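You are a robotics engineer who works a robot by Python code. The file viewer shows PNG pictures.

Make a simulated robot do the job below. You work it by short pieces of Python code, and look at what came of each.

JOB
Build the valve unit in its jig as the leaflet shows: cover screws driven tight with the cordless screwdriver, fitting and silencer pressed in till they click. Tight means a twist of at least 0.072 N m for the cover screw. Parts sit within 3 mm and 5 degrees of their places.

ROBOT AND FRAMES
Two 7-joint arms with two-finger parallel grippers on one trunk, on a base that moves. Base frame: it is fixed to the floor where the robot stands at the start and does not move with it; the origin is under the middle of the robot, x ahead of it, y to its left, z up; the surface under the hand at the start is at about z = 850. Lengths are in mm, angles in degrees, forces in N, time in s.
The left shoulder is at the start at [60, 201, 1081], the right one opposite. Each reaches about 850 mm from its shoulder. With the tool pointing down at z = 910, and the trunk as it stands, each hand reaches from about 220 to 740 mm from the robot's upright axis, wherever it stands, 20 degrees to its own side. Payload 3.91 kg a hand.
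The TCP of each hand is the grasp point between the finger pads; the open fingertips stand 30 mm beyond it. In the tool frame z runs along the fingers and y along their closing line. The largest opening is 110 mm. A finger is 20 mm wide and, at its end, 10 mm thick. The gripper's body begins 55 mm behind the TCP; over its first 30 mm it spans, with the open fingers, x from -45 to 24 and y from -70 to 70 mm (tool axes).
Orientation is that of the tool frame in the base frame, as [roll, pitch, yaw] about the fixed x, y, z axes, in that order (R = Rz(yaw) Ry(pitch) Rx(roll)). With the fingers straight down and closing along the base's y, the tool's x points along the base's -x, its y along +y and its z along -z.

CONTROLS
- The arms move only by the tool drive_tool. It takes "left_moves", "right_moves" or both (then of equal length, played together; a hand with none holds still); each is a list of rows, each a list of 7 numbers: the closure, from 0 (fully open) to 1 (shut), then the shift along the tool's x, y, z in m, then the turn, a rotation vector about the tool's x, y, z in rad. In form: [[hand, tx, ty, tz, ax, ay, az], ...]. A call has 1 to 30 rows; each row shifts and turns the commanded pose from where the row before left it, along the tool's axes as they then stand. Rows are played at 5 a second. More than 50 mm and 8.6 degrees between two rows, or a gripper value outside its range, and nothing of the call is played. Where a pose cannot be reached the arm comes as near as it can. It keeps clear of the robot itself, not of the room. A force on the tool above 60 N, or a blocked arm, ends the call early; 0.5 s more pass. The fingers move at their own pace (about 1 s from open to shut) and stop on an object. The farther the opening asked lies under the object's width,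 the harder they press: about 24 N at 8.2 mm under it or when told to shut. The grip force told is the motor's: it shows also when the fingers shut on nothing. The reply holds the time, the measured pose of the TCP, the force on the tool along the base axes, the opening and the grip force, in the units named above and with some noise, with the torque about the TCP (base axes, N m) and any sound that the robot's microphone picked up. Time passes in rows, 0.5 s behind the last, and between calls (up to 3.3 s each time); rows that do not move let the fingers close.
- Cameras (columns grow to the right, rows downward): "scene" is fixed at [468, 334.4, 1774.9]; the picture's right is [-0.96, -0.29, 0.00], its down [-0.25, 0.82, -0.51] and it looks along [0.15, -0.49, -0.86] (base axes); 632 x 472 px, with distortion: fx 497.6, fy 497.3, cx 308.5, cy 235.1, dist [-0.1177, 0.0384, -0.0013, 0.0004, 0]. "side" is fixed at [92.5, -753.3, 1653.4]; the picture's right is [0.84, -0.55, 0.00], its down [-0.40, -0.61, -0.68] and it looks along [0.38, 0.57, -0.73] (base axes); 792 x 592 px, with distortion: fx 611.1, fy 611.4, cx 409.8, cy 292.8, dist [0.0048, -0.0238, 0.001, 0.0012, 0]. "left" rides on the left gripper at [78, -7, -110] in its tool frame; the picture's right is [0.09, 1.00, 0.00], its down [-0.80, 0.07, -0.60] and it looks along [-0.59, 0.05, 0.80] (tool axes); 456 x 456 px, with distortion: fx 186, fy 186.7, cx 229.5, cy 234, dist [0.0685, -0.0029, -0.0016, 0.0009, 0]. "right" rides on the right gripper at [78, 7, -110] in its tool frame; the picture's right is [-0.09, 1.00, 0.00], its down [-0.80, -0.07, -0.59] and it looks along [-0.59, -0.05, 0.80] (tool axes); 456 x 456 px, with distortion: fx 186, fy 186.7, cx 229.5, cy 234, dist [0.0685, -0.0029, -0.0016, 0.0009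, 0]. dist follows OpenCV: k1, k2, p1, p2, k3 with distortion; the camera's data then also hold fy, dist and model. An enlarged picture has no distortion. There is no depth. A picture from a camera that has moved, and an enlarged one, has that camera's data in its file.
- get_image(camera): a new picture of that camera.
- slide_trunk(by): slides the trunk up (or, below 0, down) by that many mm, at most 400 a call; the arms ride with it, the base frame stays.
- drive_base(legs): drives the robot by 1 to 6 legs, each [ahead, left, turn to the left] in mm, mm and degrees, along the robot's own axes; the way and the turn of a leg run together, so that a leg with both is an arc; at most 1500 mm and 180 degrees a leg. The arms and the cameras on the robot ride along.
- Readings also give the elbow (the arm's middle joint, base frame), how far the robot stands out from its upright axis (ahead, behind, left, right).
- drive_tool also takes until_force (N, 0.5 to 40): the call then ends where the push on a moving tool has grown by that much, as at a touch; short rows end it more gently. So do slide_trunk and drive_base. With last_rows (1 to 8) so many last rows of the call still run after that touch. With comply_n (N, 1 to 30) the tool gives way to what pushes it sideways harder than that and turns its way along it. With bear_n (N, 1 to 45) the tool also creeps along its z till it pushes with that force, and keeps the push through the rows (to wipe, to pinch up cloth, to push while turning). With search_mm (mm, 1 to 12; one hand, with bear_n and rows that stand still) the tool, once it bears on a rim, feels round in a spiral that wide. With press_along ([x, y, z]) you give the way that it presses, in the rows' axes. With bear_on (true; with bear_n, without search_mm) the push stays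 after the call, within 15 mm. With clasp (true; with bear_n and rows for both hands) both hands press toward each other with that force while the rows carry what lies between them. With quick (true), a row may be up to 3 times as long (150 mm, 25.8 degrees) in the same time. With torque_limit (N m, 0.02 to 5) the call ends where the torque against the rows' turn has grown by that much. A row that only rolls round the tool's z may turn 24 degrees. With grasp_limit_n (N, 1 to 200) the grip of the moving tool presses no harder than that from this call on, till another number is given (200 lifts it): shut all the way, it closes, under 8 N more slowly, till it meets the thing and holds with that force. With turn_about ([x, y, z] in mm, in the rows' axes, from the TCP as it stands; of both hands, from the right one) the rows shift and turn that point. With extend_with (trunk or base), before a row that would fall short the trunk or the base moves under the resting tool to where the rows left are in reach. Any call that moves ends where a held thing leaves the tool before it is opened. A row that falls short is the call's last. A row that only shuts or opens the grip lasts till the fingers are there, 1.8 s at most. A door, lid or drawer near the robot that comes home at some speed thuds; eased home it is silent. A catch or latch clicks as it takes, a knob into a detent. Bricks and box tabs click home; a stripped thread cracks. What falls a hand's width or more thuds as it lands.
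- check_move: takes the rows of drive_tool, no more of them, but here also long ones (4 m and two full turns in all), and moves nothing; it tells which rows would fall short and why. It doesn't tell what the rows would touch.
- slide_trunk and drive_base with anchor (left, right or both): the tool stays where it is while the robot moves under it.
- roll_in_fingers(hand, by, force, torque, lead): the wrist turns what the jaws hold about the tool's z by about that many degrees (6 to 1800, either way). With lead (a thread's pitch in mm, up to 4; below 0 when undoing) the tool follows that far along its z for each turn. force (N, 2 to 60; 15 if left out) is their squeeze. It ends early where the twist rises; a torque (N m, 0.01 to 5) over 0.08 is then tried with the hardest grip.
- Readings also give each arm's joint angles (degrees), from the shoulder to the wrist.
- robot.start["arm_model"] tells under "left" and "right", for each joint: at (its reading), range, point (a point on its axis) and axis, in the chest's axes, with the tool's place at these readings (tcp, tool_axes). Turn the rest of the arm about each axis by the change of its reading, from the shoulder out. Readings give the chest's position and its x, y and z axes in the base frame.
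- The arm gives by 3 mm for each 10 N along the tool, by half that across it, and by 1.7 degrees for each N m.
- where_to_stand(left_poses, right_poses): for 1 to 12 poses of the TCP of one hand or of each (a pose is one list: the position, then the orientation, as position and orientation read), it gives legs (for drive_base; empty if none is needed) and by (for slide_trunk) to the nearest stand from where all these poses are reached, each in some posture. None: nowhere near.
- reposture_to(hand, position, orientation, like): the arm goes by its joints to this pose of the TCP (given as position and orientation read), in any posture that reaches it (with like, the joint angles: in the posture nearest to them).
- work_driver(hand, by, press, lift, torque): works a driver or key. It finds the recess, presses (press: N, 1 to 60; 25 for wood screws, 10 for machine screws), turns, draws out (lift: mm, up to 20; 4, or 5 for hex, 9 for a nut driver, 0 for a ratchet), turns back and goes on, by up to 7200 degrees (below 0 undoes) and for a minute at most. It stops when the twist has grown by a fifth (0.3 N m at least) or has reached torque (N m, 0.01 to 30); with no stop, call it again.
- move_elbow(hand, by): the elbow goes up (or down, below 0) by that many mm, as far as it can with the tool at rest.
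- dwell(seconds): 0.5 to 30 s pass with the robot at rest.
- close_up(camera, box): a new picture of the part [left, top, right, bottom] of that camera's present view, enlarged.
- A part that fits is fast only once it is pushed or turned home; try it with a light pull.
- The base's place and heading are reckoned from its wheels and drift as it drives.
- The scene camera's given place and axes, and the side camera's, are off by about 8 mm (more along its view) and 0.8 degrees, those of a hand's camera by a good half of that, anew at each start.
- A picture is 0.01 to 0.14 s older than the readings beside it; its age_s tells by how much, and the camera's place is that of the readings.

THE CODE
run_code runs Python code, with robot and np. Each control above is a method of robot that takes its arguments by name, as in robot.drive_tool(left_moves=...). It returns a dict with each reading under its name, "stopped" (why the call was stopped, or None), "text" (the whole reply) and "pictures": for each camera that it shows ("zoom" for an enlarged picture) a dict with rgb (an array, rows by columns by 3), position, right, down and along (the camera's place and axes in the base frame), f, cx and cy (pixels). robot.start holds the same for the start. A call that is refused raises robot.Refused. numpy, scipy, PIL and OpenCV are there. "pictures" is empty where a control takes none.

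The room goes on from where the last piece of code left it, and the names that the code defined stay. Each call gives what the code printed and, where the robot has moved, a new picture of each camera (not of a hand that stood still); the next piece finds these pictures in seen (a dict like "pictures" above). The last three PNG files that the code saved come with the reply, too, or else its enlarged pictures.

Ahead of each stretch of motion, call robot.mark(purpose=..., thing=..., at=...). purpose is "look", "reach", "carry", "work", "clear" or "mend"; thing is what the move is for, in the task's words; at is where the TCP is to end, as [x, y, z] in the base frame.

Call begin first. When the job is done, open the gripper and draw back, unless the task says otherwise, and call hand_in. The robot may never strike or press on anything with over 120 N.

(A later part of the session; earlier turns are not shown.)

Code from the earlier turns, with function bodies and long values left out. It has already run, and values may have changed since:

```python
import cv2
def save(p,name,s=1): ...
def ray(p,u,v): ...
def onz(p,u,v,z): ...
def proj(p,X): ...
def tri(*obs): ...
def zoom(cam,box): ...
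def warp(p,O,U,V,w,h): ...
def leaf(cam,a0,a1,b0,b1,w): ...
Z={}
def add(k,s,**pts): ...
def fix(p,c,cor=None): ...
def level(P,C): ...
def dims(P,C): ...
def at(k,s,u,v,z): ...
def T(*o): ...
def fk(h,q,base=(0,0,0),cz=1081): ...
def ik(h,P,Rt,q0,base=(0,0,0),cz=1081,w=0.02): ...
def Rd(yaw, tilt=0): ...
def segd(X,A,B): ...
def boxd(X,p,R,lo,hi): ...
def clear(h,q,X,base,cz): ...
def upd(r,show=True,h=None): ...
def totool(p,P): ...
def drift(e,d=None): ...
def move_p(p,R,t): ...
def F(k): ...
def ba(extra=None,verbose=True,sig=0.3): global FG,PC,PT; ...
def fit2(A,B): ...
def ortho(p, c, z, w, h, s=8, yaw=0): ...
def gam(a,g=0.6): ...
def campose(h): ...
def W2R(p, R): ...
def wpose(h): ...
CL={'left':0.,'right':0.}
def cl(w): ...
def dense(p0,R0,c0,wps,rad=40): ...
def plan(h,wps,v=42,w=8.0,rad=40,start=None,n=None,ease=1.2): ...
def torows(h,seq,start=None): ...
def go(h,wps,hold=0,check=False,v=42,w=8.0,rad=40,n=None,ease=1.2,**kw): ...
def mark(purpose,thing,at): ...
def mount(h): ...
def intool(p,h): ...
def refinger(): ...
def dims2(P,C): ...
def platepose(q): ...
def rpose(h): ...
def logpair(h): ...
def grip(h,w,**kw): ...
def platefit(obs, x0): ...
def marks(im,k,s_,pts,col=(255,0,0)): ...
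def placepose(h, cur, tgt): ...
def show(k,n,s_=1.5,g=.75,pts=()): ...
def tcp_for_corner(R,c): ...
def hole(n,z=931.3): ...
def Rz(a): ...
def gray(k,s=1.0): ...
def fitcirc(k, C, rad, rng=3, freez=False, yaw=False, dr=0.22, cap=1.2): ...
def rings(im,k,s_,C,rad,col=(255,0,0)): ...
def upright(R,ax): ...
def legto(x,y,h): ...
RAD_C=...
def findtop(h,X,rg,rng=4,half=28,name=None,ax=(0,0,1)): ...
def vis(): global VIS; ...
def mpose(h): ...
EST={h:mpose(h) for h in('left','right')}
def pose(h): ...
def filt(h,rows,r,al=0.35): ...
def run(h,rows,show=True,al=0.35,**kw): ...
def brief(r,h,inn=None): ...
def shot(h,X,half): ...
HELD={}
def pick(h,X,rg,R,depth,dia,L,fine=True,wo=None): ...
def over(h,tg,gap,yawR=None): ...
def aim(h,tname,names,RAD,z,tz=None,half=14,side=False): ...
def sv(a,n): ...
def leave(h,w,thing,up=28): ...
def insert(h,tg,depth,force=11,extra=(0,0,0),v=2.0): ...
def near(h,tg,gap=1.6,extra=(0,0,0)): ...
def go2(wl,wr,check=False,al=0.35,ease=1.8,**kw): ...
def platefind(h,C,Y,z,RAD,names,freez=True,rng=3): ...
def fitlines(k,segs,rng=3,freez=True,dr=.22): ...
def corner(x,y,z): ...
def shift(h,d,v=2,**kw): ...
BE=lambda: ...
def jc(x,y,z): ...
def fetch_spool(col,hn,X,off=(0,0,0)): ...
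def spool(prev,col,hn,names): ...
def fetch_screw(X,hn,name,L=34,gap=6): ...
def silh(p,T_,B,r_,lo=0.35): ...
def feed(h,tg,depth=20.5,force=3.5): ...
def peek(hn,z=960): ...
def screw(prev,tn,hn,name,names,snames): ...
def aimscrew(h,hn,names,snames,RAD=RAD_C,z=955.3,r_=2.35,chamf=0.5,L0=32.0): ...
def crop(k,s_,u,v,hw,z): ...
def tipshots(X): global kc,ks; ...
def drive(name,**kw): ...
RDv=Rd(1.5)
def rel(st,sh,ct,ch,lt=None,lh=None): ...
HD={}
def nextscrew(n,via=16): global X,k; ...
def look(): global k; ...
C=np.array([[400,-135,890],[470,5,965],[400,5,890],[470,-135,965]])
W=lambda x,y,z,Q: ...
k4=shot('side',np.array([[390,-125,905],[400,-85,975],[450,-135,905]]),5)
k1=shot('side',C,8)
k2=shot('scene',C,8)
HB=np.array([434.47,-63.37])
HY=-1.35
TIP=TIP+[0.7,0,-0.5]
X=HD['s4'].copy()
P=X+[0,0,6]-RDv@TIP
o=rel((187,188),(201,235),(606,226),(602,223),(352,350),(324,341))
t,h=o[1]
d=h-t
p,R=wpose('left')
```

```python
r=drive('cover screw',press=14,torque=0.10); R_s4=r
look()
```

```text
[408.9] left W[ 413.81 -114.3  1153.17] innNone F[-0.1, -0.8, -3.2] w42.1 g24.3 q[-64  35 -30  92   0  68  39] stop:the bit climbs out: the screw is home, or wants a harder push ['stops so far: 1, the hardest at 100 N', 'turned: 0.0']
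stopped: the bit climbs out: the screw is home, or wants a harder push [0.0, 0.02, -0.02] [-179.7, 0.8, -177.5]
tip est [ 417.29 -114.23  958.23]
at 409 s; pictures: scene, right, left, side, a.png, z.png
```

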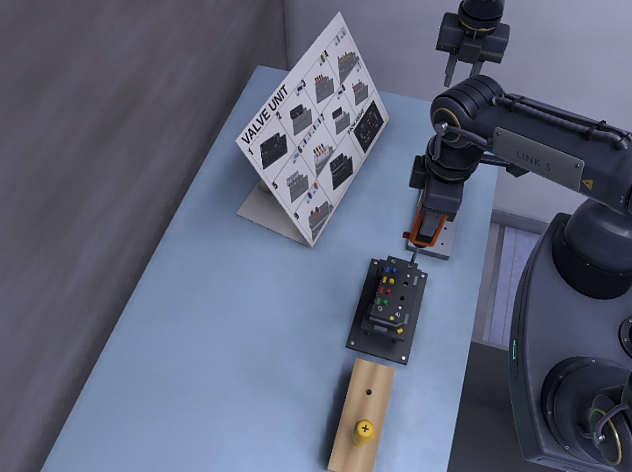

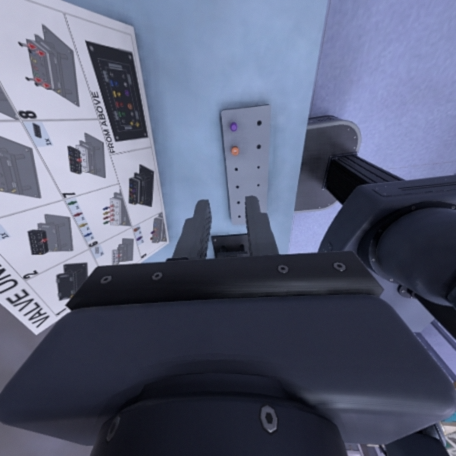

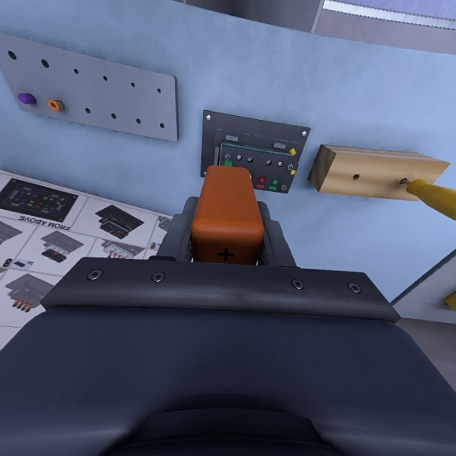

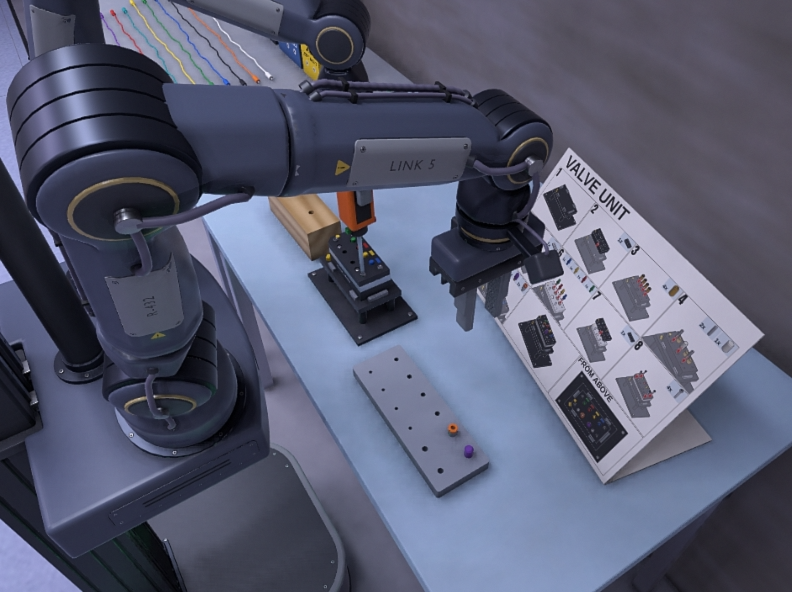

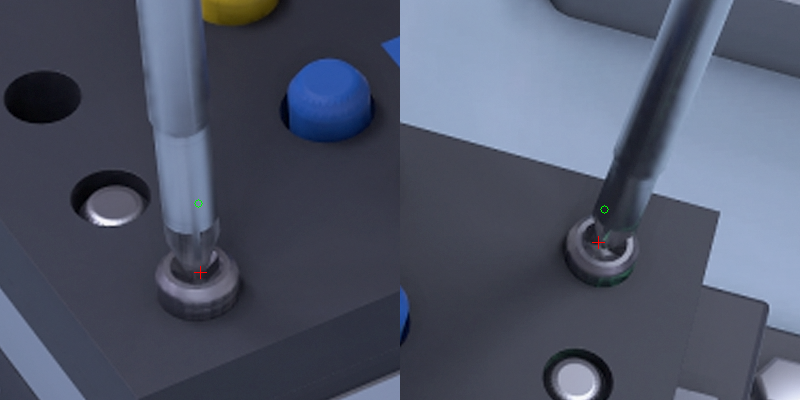

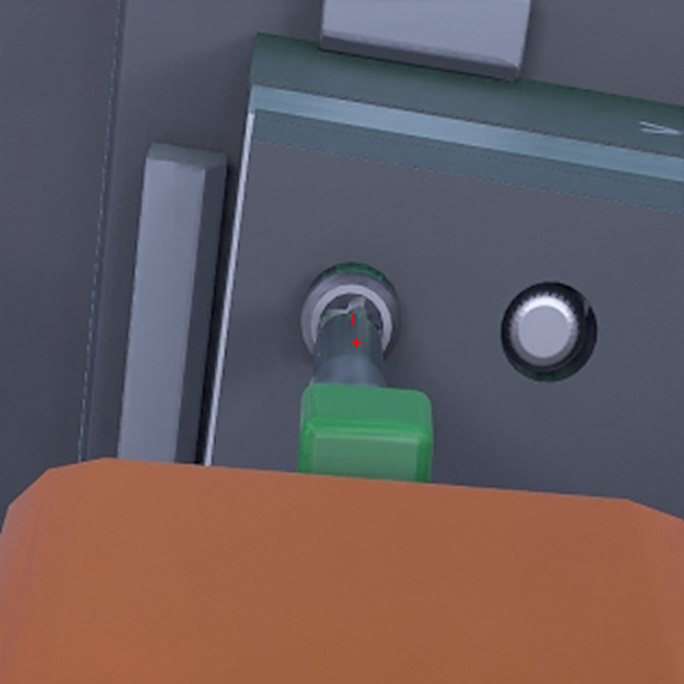

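```python
HD['s2']=np.array([452.0,-14.5,963.9]); TIP=TIP+[0,0.3,0]
r=nextscrew('s2',16)
```

```text
[411.3] left W[ 451.49  -15.51 1164.18] inn[-0.02  0.5  -0.56] F[-0.2, 0.0, -3.7] w42.1 g24.0 q[-54  28 -33  94  -4  71  27] stop:None ['stops so far: 1, the hardest at 100 N']
tip est [451.99 -14.27 969.21]
at 411 s; pictures: scene, left, side, a.png, z.png
```

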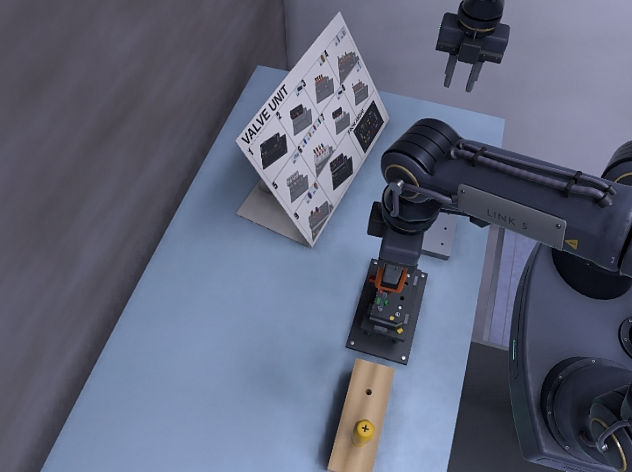

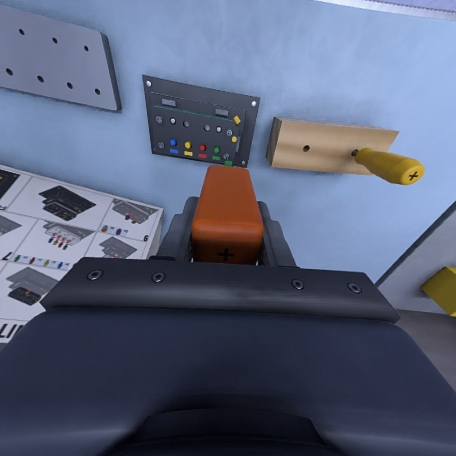

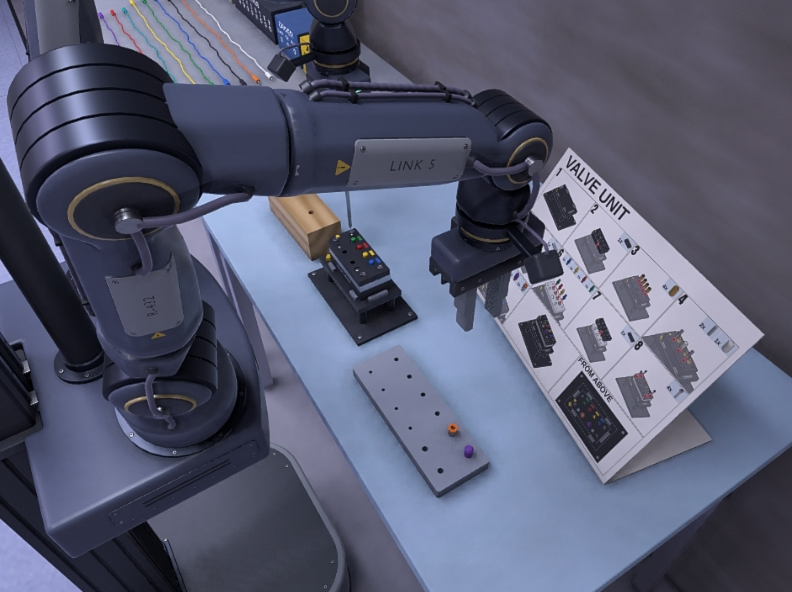

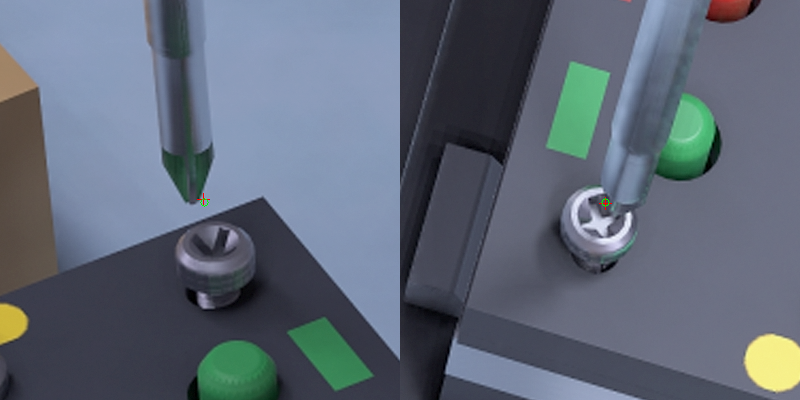

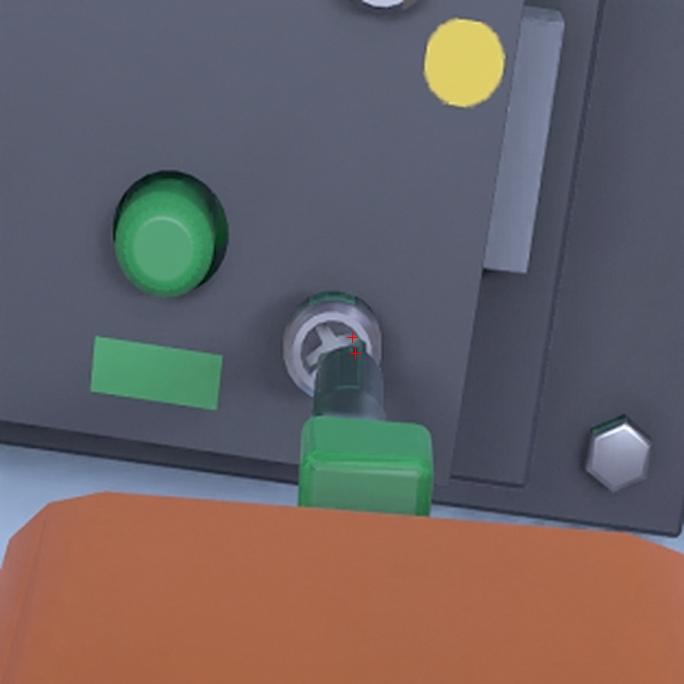

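```python
o=rel((192,204),(215,241),(617,215),(599,216),(352,342),(332,349))
d=((o[0][1]-o[0][0])+(o[1][1]-o[1][0]))/2; d[2]=0.5; print(d)
p,R=wpose('left'); mark('carry','cordless screwdriver',p+d)
r=shift('left',d*0.9); look()
```

```text
side+scene tip [450.51 -13.32 968.99] [0.26, 0.26] head [452.37 -14.86 963.71] [0.16, 0.16] tip-head [-1.86  1.53  5.28]
side+left tip [450.54 -14.57 970.11] [0.33, 0.33] head [452.47 -16.15 964.91] [0.52, 0.52] tip-head [-1.93  1.59  5.2 ]
[ 1.89 -1.56  0.5 ]
[412.5] left W[ 453.19  -16.91 1164.63] inn[-0.95 -1.4  -1.48] F[0.1, 0.0, -3.0] w42.1 g24.4 q[-54  28 -33  93  -4  71  27] stop:None ['stops so far: 1, the hardest at 100 N']
tip est [453.69 -15.67 969.66]
at 413 s; pictures: scene, side, a.png, z.png
```

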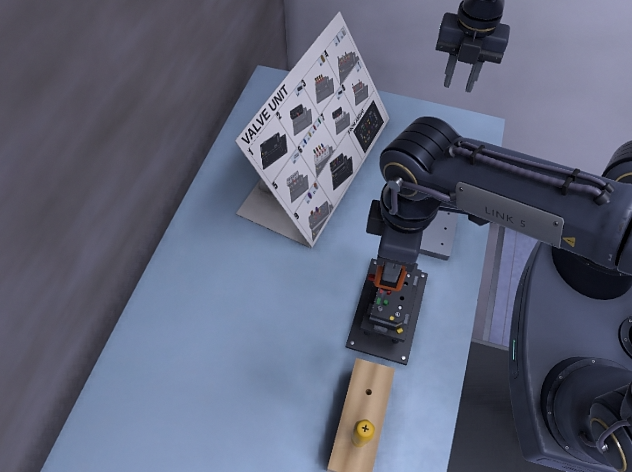

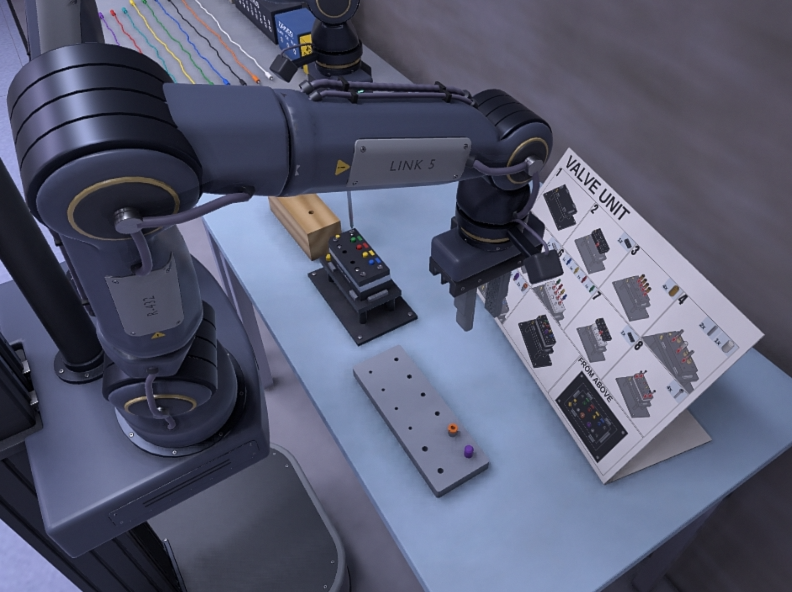

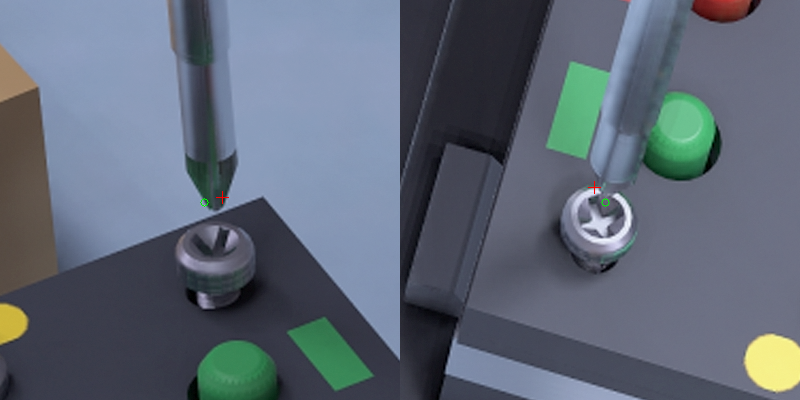

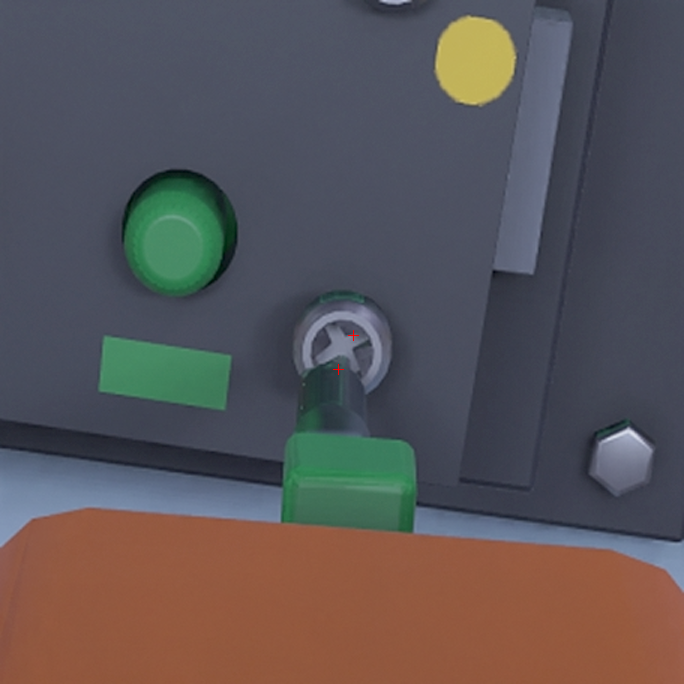

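```python
r=drive('cover screw',press=14,torque=0.10); R_s2=r
look()
```

```text
[487.2] left W[ 454.14  -13.93 1123.81] innNone F[0.7, -0.6, -6.8] w42.8 g24.3 q[-51  30 -31  98  -4  63  27] stop:the force on the tool passed its limit at 89 N (the readings are from after the stop); the commanded pose is now the measured one ['stops so far: 2, the hardest at 100 N', 'turned: 0.0']
stopped: the force on the tool passed its limit at 89 N (the readings are from after the stop); the commanded pose is now the measured one [-0.06, -0.07, 0.1] [-179.5, 0.4, -177.6]
tip est [456.1  -14.27 928.84]
at 487 s; hardest force stop 89 N; pictures: scene, right, left, side, a.png, z.png
```

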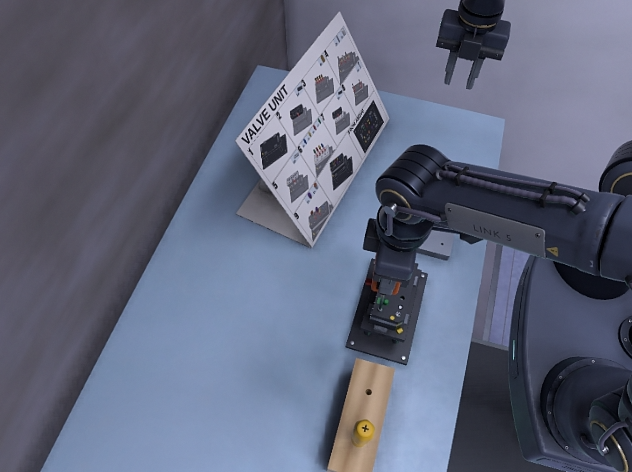

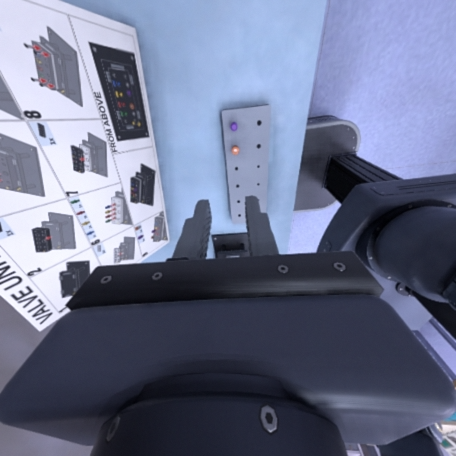

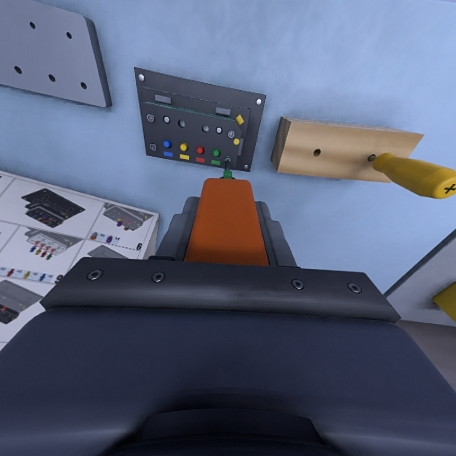

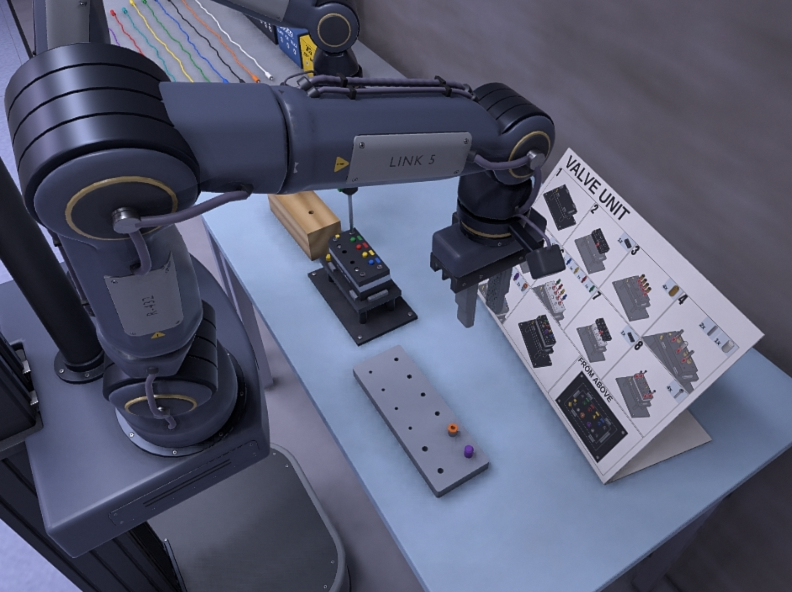

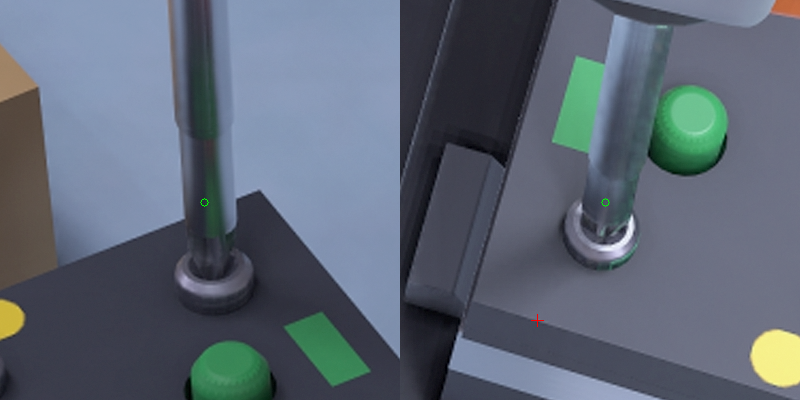

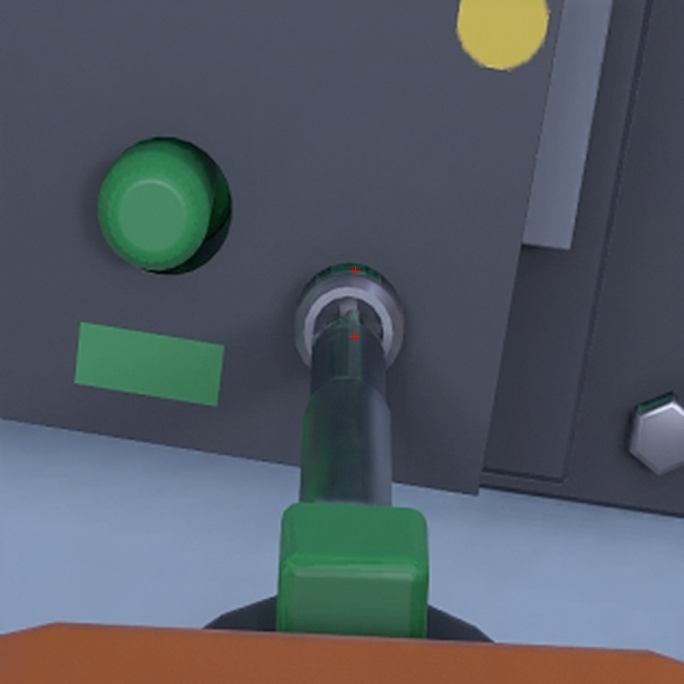

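```python
print([l for l in R_s2['text'].split('\n') if not l.startswith(('right','chest','stands','trunk'))])
p,R=wpose('left'); TIP=R.T@(np.array([452.0,-14.6,956.8])-p); print(TIP)
mark('mend','cordless screwdriver',p-[0,0,1])
a=float(np.radians(-0.6))
rows=[[1,0,0,0.0005,0,0,0]]*2+[[1,0,0,0,0,0,a]]*3+[[1,0,0,0,0,0,0]]*2
r=upd(robot.drive_tool(left_moves=rows,turn_about=[float(x) for x in TIP]),False); EST['left']=mpose('left'); brief(r,'left'); print(r['left_torque'],r['left_orientation'])
look()
```

```text
['clock: 487.2', 'left_position: [454.9, -12.7, 1123.6]', 'left_orientation: [-179.5, 0.4, -177.6]', 'left_force: [0.7, -0.6, -6.8]', 'left_torque: [-0.06, -0.07, 0.1]', 'left_grip_width: 42.8', 'left_finger_force: 24.3', 'left_joint angles: [-51.3, 29.9, -31.3, 97.9, -3.5, 63.1, 27.0]', 'left_elbow: [200.1, 107.8, 1464.2]', 'robot x, y, heading: [31.4, -70.1, -0.4]', 'stops so far: 2, the hardest at 100 N', 'stopped: the force on the tool passed its limit at 89 N (the readings are from after the stop); the commanded pose is now the measured one', 'turned: 0.0']
[  3.37   0.78 166.98]
[488.7] left W[ 454.7   -16.42 1122.25] innNone F[0.8, -0.08, -1.97] w42.8 g23.3 q[-52  30 -32  98  -3  64  28] stop:None ['heard: click', 'stops so far: 2, the hardest at 100 N']
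[0.02, -0.08, 0.05] [-179.8, 0.2, -176.0]
tip est [451.74 -16.56 955.26]
at 489 s; pictures: scene, side, a.png, z.png
```

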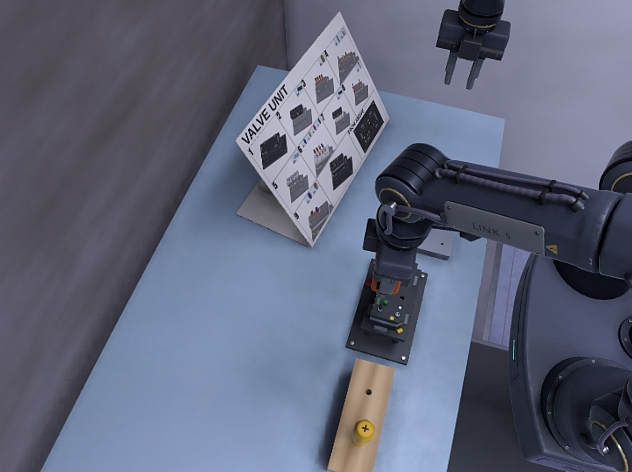

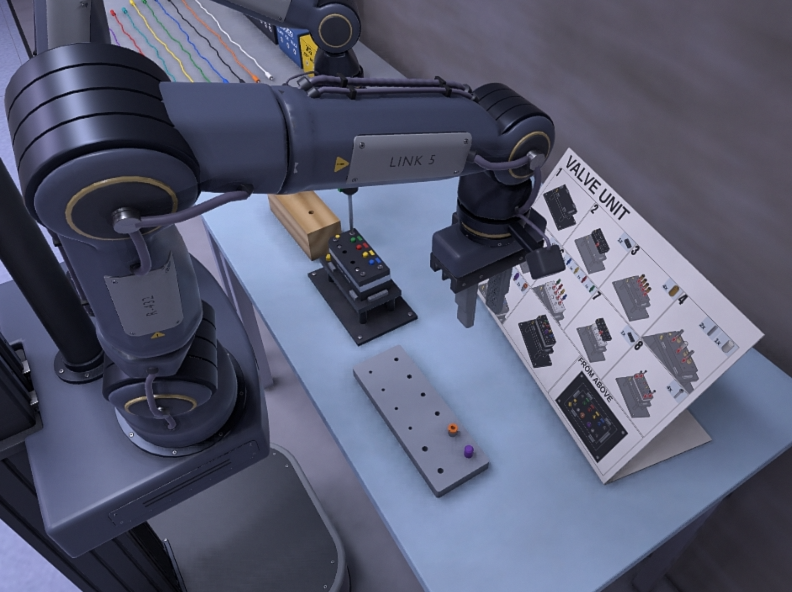

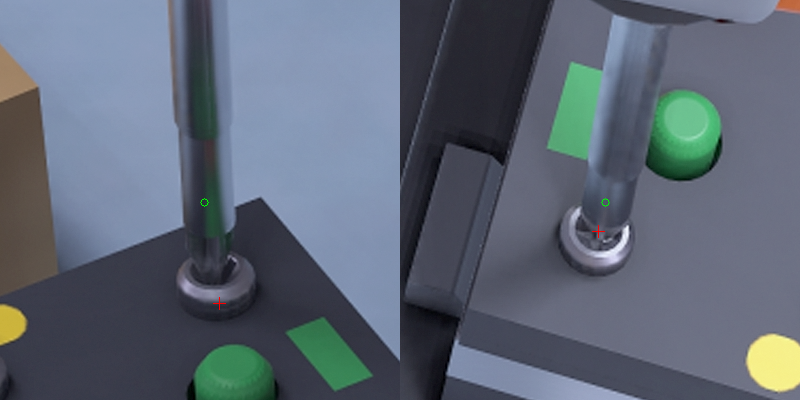

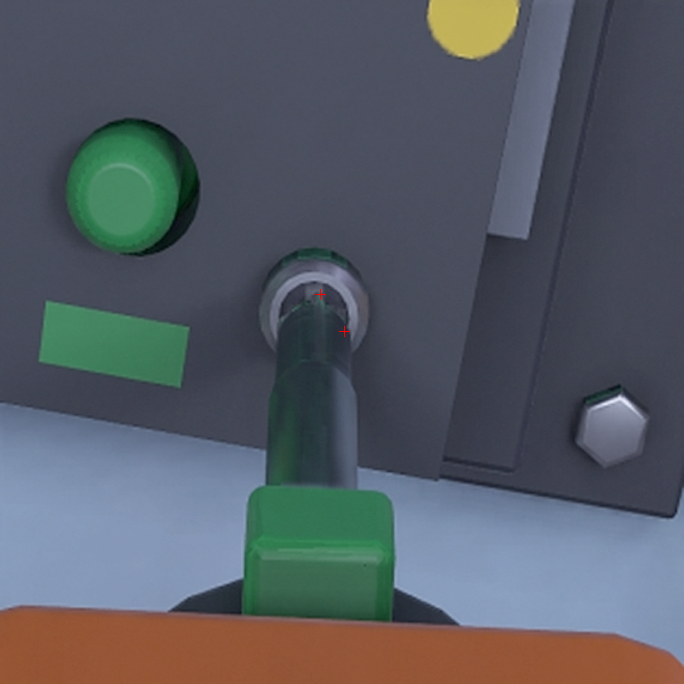

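```python
rows=[[1,0,0,0,0,0,a]]*3+[[1,0,0,0,0,0,0]]*1
r=upd(robot.drive_tool(left_moves=rows,turn_about=[float(x) for x in TIP]),False); EST['left']=mpose('left'); brief(r,'left'); print(r['left_torque'],r['left_orientation'])
```

```text
[489.8] left W[ 454.73  -14.39 1123.48] innNone F[0.7, -0.1, -0.9] w42.8 g23.8 q[-52  30 -32  98  -3  63  30] stop:None ['stops so far: 2, the hardest at 100 N']
[-0.01, -0.12, 0.0] [-179.4, 0.2, -174.2]
at 490 s; pictures: scene, side
```

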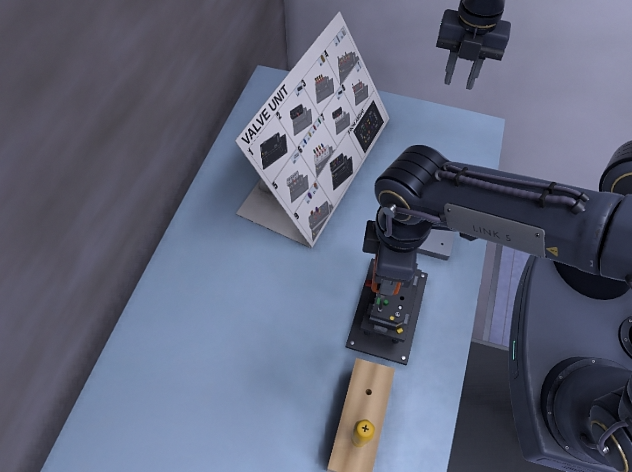

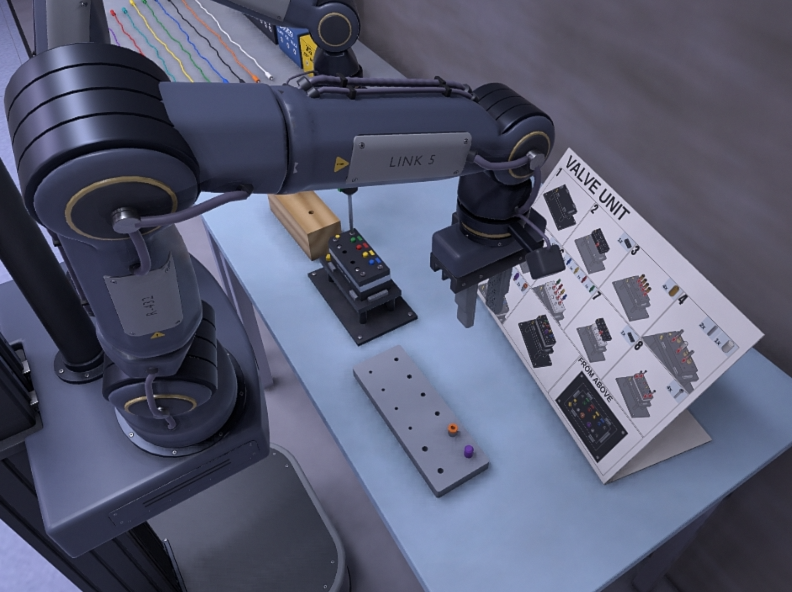

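```python
p,R=wpose('left'); mark('clear','cover screw',p+[0,0,4.5])
r=shift('left',-R[:,2]*4.5,v=2); print(r['left_torque']); look()
```

```text
[490.9] left W[ 454.71  -14.35 1127.98] inn[-1.03  1.77  1.16] F[0.9, -0.2, -3.6] w42.6 g24.1 q[-52  30 -32  97  -3  64  30] stop:None ['stops so far: 2, the hardest at 100 N']
[0.0, 0.04, -0.02]
tip est [451.94 -15.34 960.98]
at 491 s; pictures: scene, left, side, a.png, z.png
```

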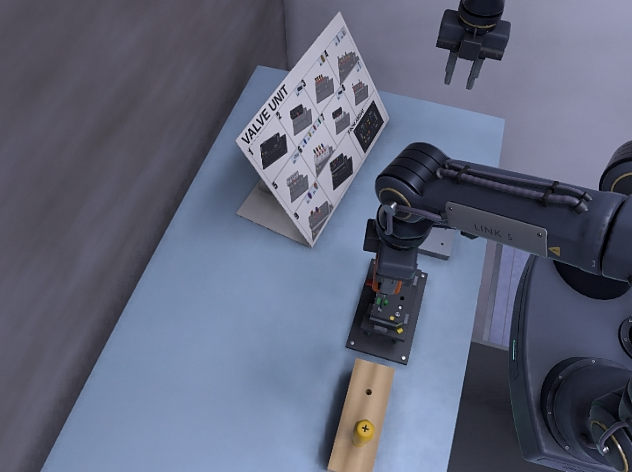

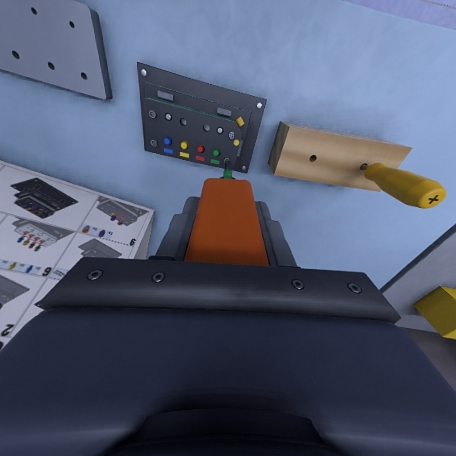

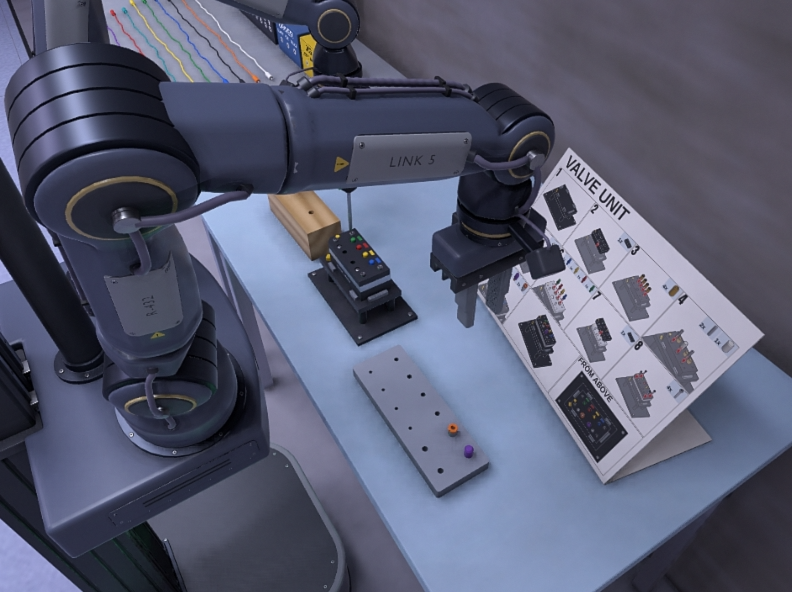

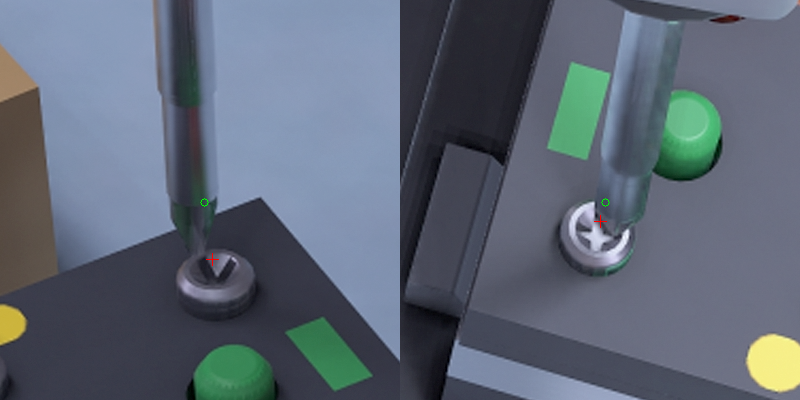

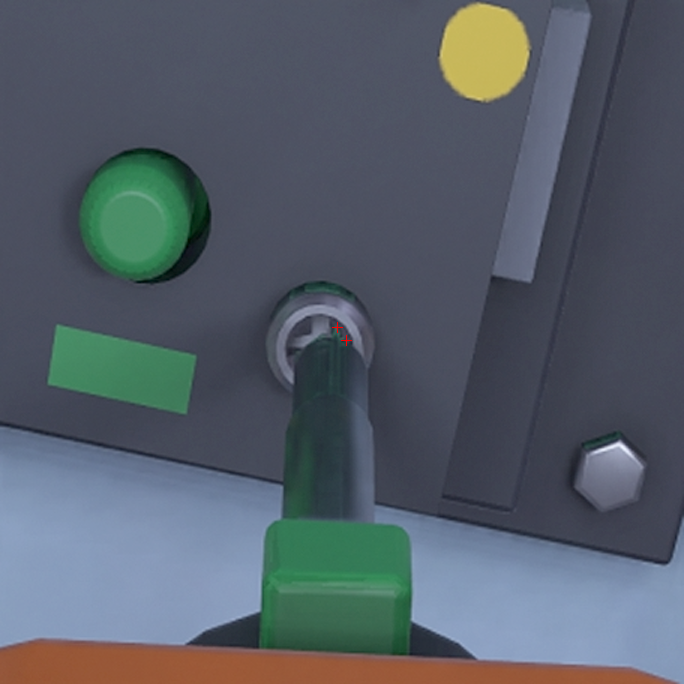

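```python
o=rel((198,258),(217,272),(611,236),(597,234),(336,336),(320,338))
ims=[];KK={}
for n in('s1','s2','s3','s4'):
    Xn=hole(n,959.6)
    a_=shot('side',Xn,9); b_=shot('scene',Xn,7); KK[n]=(a_,b_)
    A=gam(Z[a_]['rgb'],.8); B=gam(Z[b_]['rgb'],.8); print(A.shape,B.shape)
    ims.append(np.vstack([A[146:446,246:546],B[86:386,166:466]]))
sv(cv2.resize(np.hstack(ims),None,fx=1.4,fy=1.4,interpolation=cv2.INTER_CUBIC),'h.png')
```

```text
side+scene tip [450.46 -13.82 961.28] [0.23, 0.23] head [452.19 -14.66 958.92] [0.33, 0.33] tip-head [-1.73  0.84  2.36]
side+left tip [451.2  -15.08 962.46] [1.05, 1.05] head [452.47 -16.37 960.5 ] [0.71, 0.71] tip-head [-1.27  1.28  1.96]
(588, 792, 3) (472, 632, 3)
(588, 792, 3) (472, 632, 3)
(588, 792, 3) (472, 632, 3)
(588, 792, 3) (472, 632, 3)
at 491 s; pictures: h.png
```

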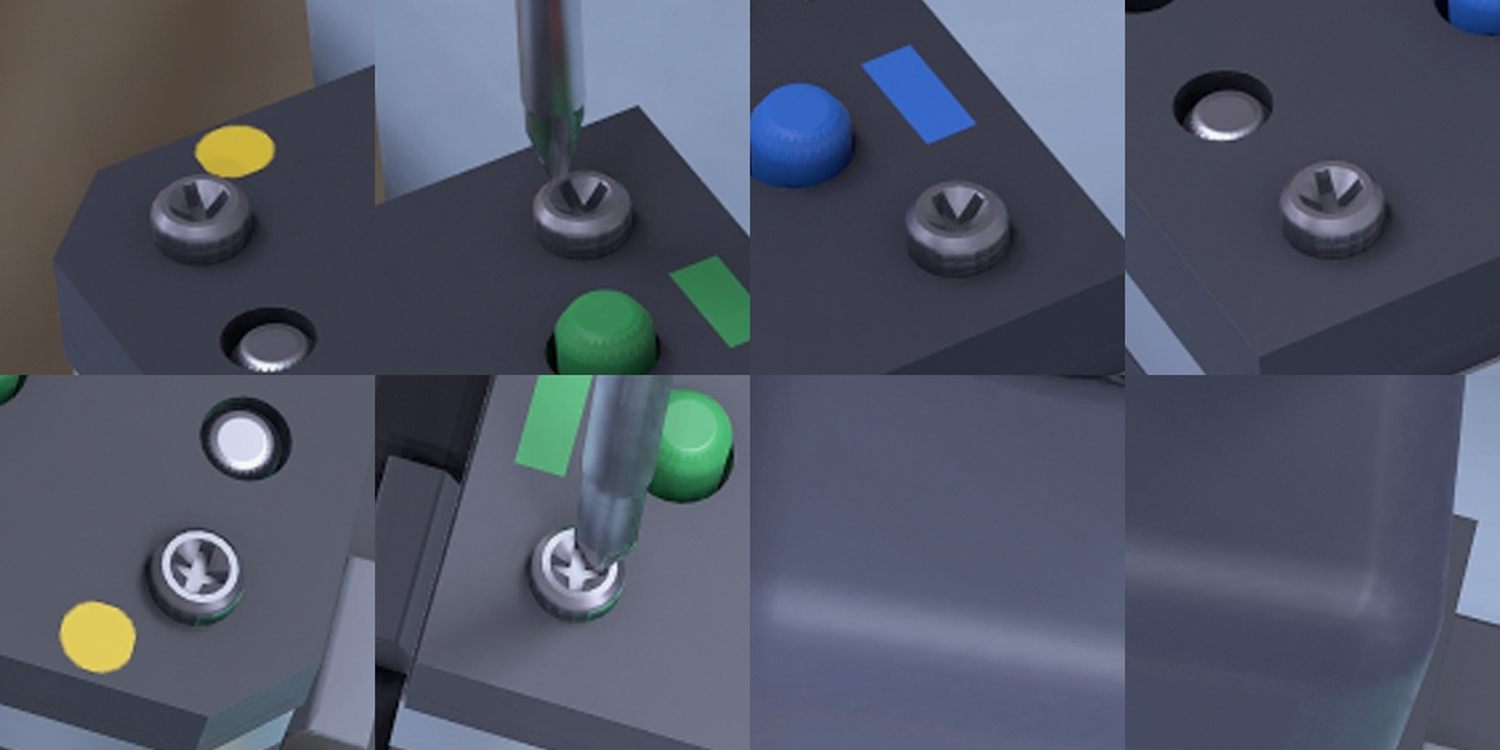

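```python
ims=[]
def ortho(kk,Xc,half=7,px=36):
    g=np.linspace(-half,half,int(2*half*px)); U,V=np.meshgrid(g,g)
    # picture up = +x, picture left = +y
    Pts=np.stack([Xc[0]-V,Xc[1]-U,np.full_like(U,Xc[2])],-1).reshape(-1,3)
    uv=proj(F(kk),Pts).reshape(*U.shape,2).astype(np.float32)
    return cv2.remap(gam(Z[kk]['rgb'],.75),uv[...,0],uv[...,1],cv2.INTER_CUBIC)
for n in('s1','s2','s3','s4'):
    Xn=hole(n,958.5); kk=shot('left',Xn,12); ims.append(np.vstack([ortho(kk,Xn,px=30),ortho(KK[n][0],hole(n,959.3),px=30)]))
sv(np.hstack(ims),'h.png')
```

```text
at 491 s; pictures: h.png
```

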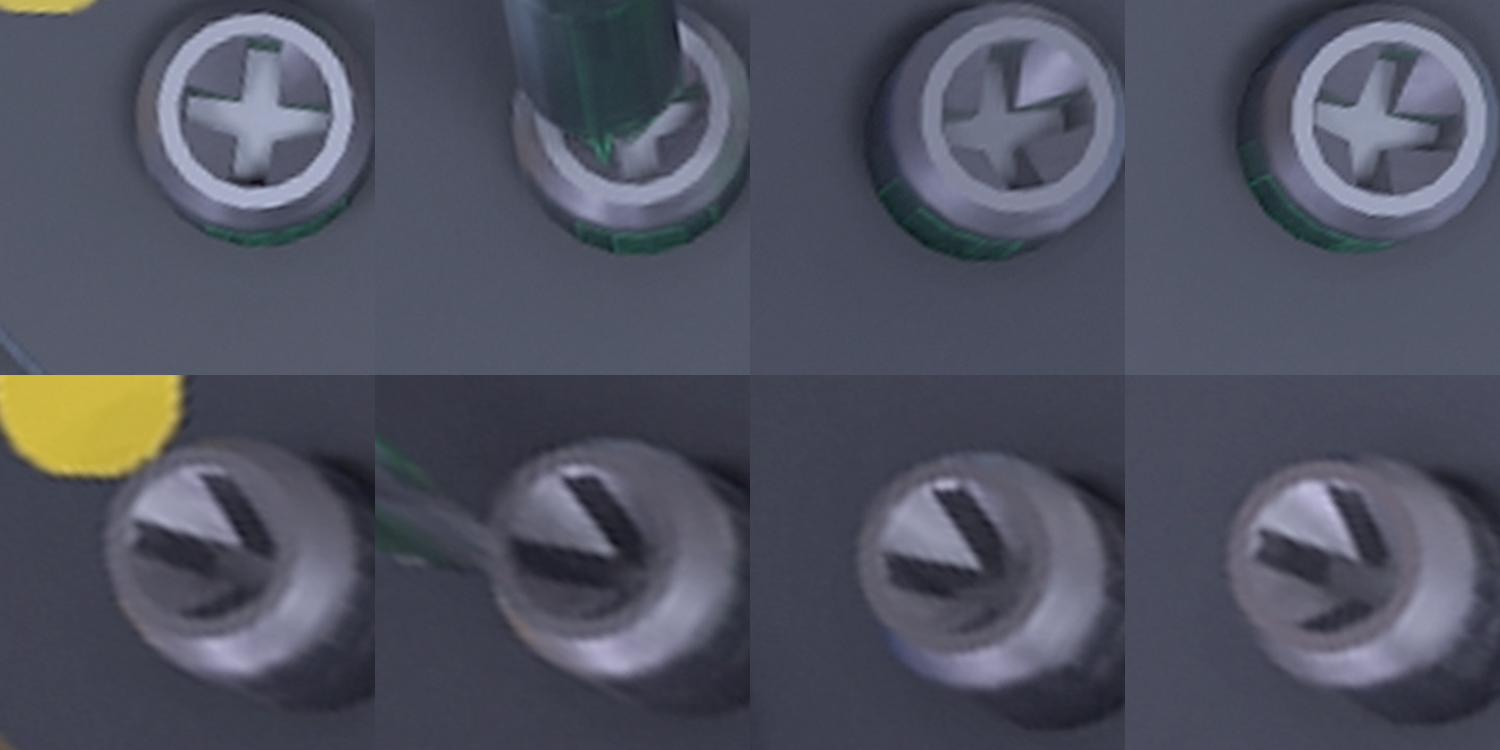

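```python
p,R=wpose('left'); TIP=R.T@(np.array([450.9,-14.9,961.5])-p); print(TIP)
AXd=TIP-np.array([0.3,0.5,5.]); AXd/=np.linalg.norm(AXd)
Ru=upright(Rd(1.3),-AXd); print(Ru@AXd)
SH=np.array([435.9,120.9,920.2]); P=SH+[0,0,8]-Ru@TIP
mark('carry','cordless screwdriver',P-[0,0,72])
r=go('left',[(p+[0,2,16],R,None,8),(np.array([P[0]+3,P[1]-40,p[2]+14]),Ru,None,28),(P+[0,0,14],Ru,None,12),(P,Ru)],v=28)
X=SH.copy(); look()
```

```text
[  4.36   1.31 166.46]
[-0.  0. -1.]
[493.6] left W[ 435.65  120.02 1095.06] inn[-1.24 -1.16  0.96] F[1.0, -0.3, -3.1] w42.6 g23.9 q[-40  19 -37 110 -11  55  13] stop:None ['stops so far: 2, the hardest at 100 N']
tip est [435.34 120.54 928.54]
at 494 s; pictures: scene, left, side, a.png, z.png
```

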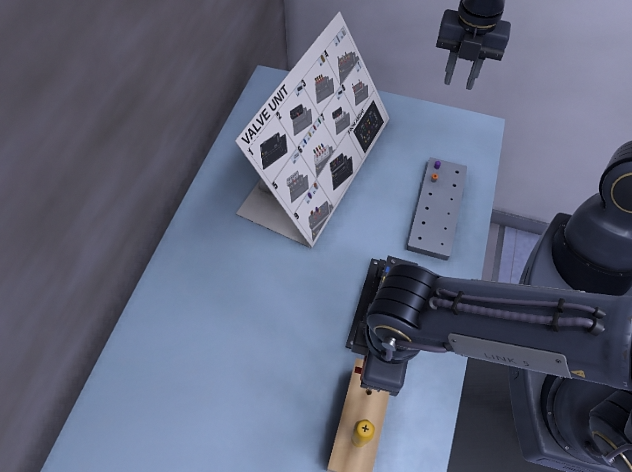

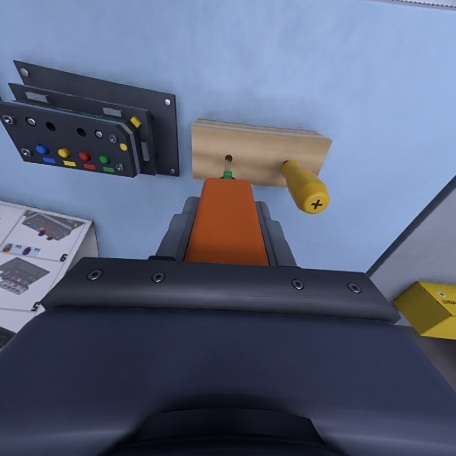

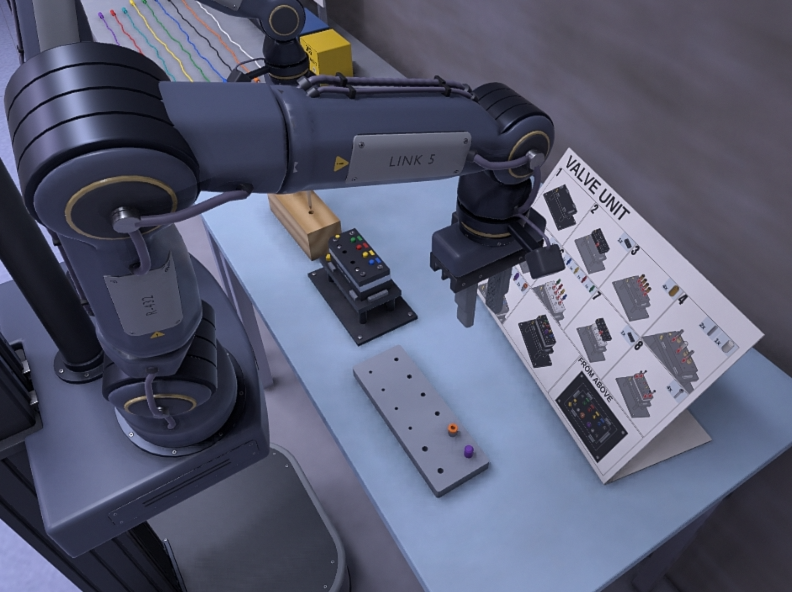

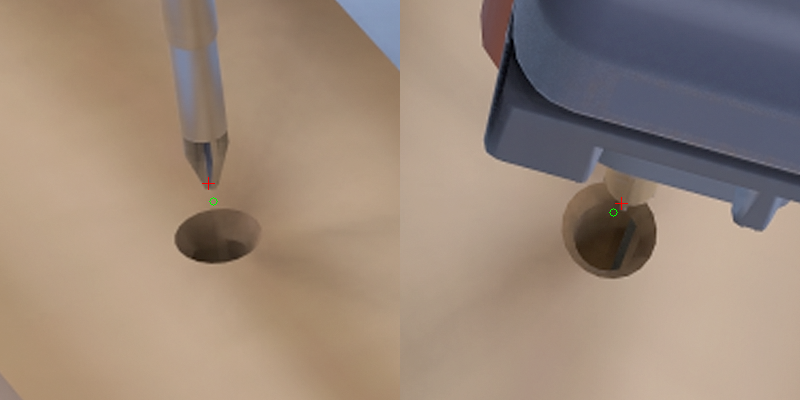

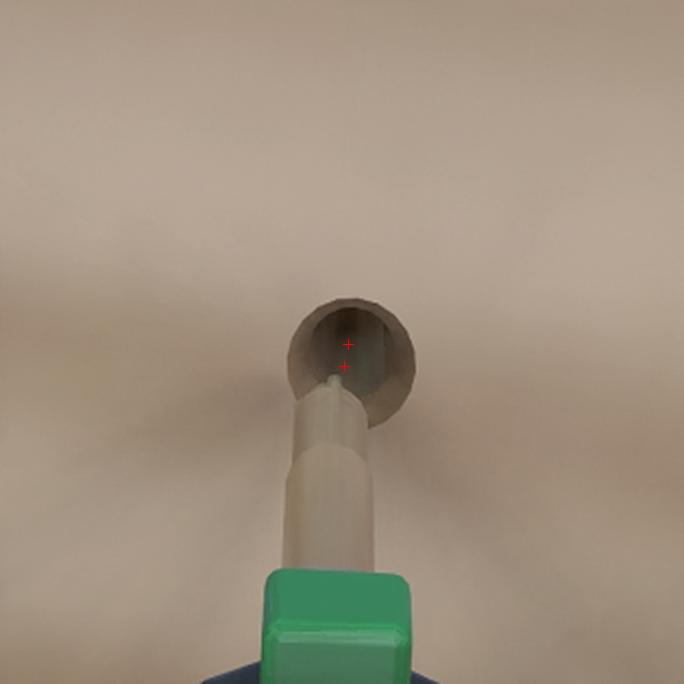

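```python
p,R=wpose('left'); P=p+[0.9,1.0,0]
mark('carry','cordless screwdriver',P-[0,0,72])
seq=plan('left',[(P-[0,0,5],R,None,1),(P-[0,0,66.5],R)],v=5,ease=1.0)
seq+=[(P-[0,0,66.5+1.3*i],R,CL['left']) for i in range(1,8)]
r=run('left',torows('left',seq),al=0.0,until_force=3.5)
print(r['left_torque'], wpose('left')[0]+R@TIP)
print(HELD.get('right'), RAD_C, CL)
```

```text
[498.6] left W[ 436.55  121.02 1022.88] inn[ 0.28 -0.73  0.  ] F[0.1, 0.2, -3.3] w42.3 g24.3 q[-33  28 -34 115  -7  41   9] stop:stopped in row 22 (left hand): the force on the tool changed by as much as was asked; the commanded pose now lies on the row's line, as far along as the tool got ['stops so far: 2, the hardest at 100 N']
[0.01, 0.02, 0.02] [436.24 121.54 856.36]
{'G': array([-0.64, -0.71, 23.54]), 'AX': array([-0.02, -0.03, -1.  ]), 'L': np.float64(31.272020070038778), 'rg': [(0, 3.5), (0, 2.8), (-1.3, 4.3), (-3.8, 4.3)], 'foot': (31.3, 2.35)} {'g': 5.2, 'r': 5.2, 'y': 5.2, 'b': 5.2, 'fit': 4.1, 'sil': 4.1, 'd1': 4.3, 'd2': 4.3, 's1': 2.8, 's2': 2.8, 's3': 2.8, 's4': 2.8, 'dot': 3.5} {'left': 1.0, 'right': 0.7272727272727273}
at 499 s; pictures: scene, left, side
```

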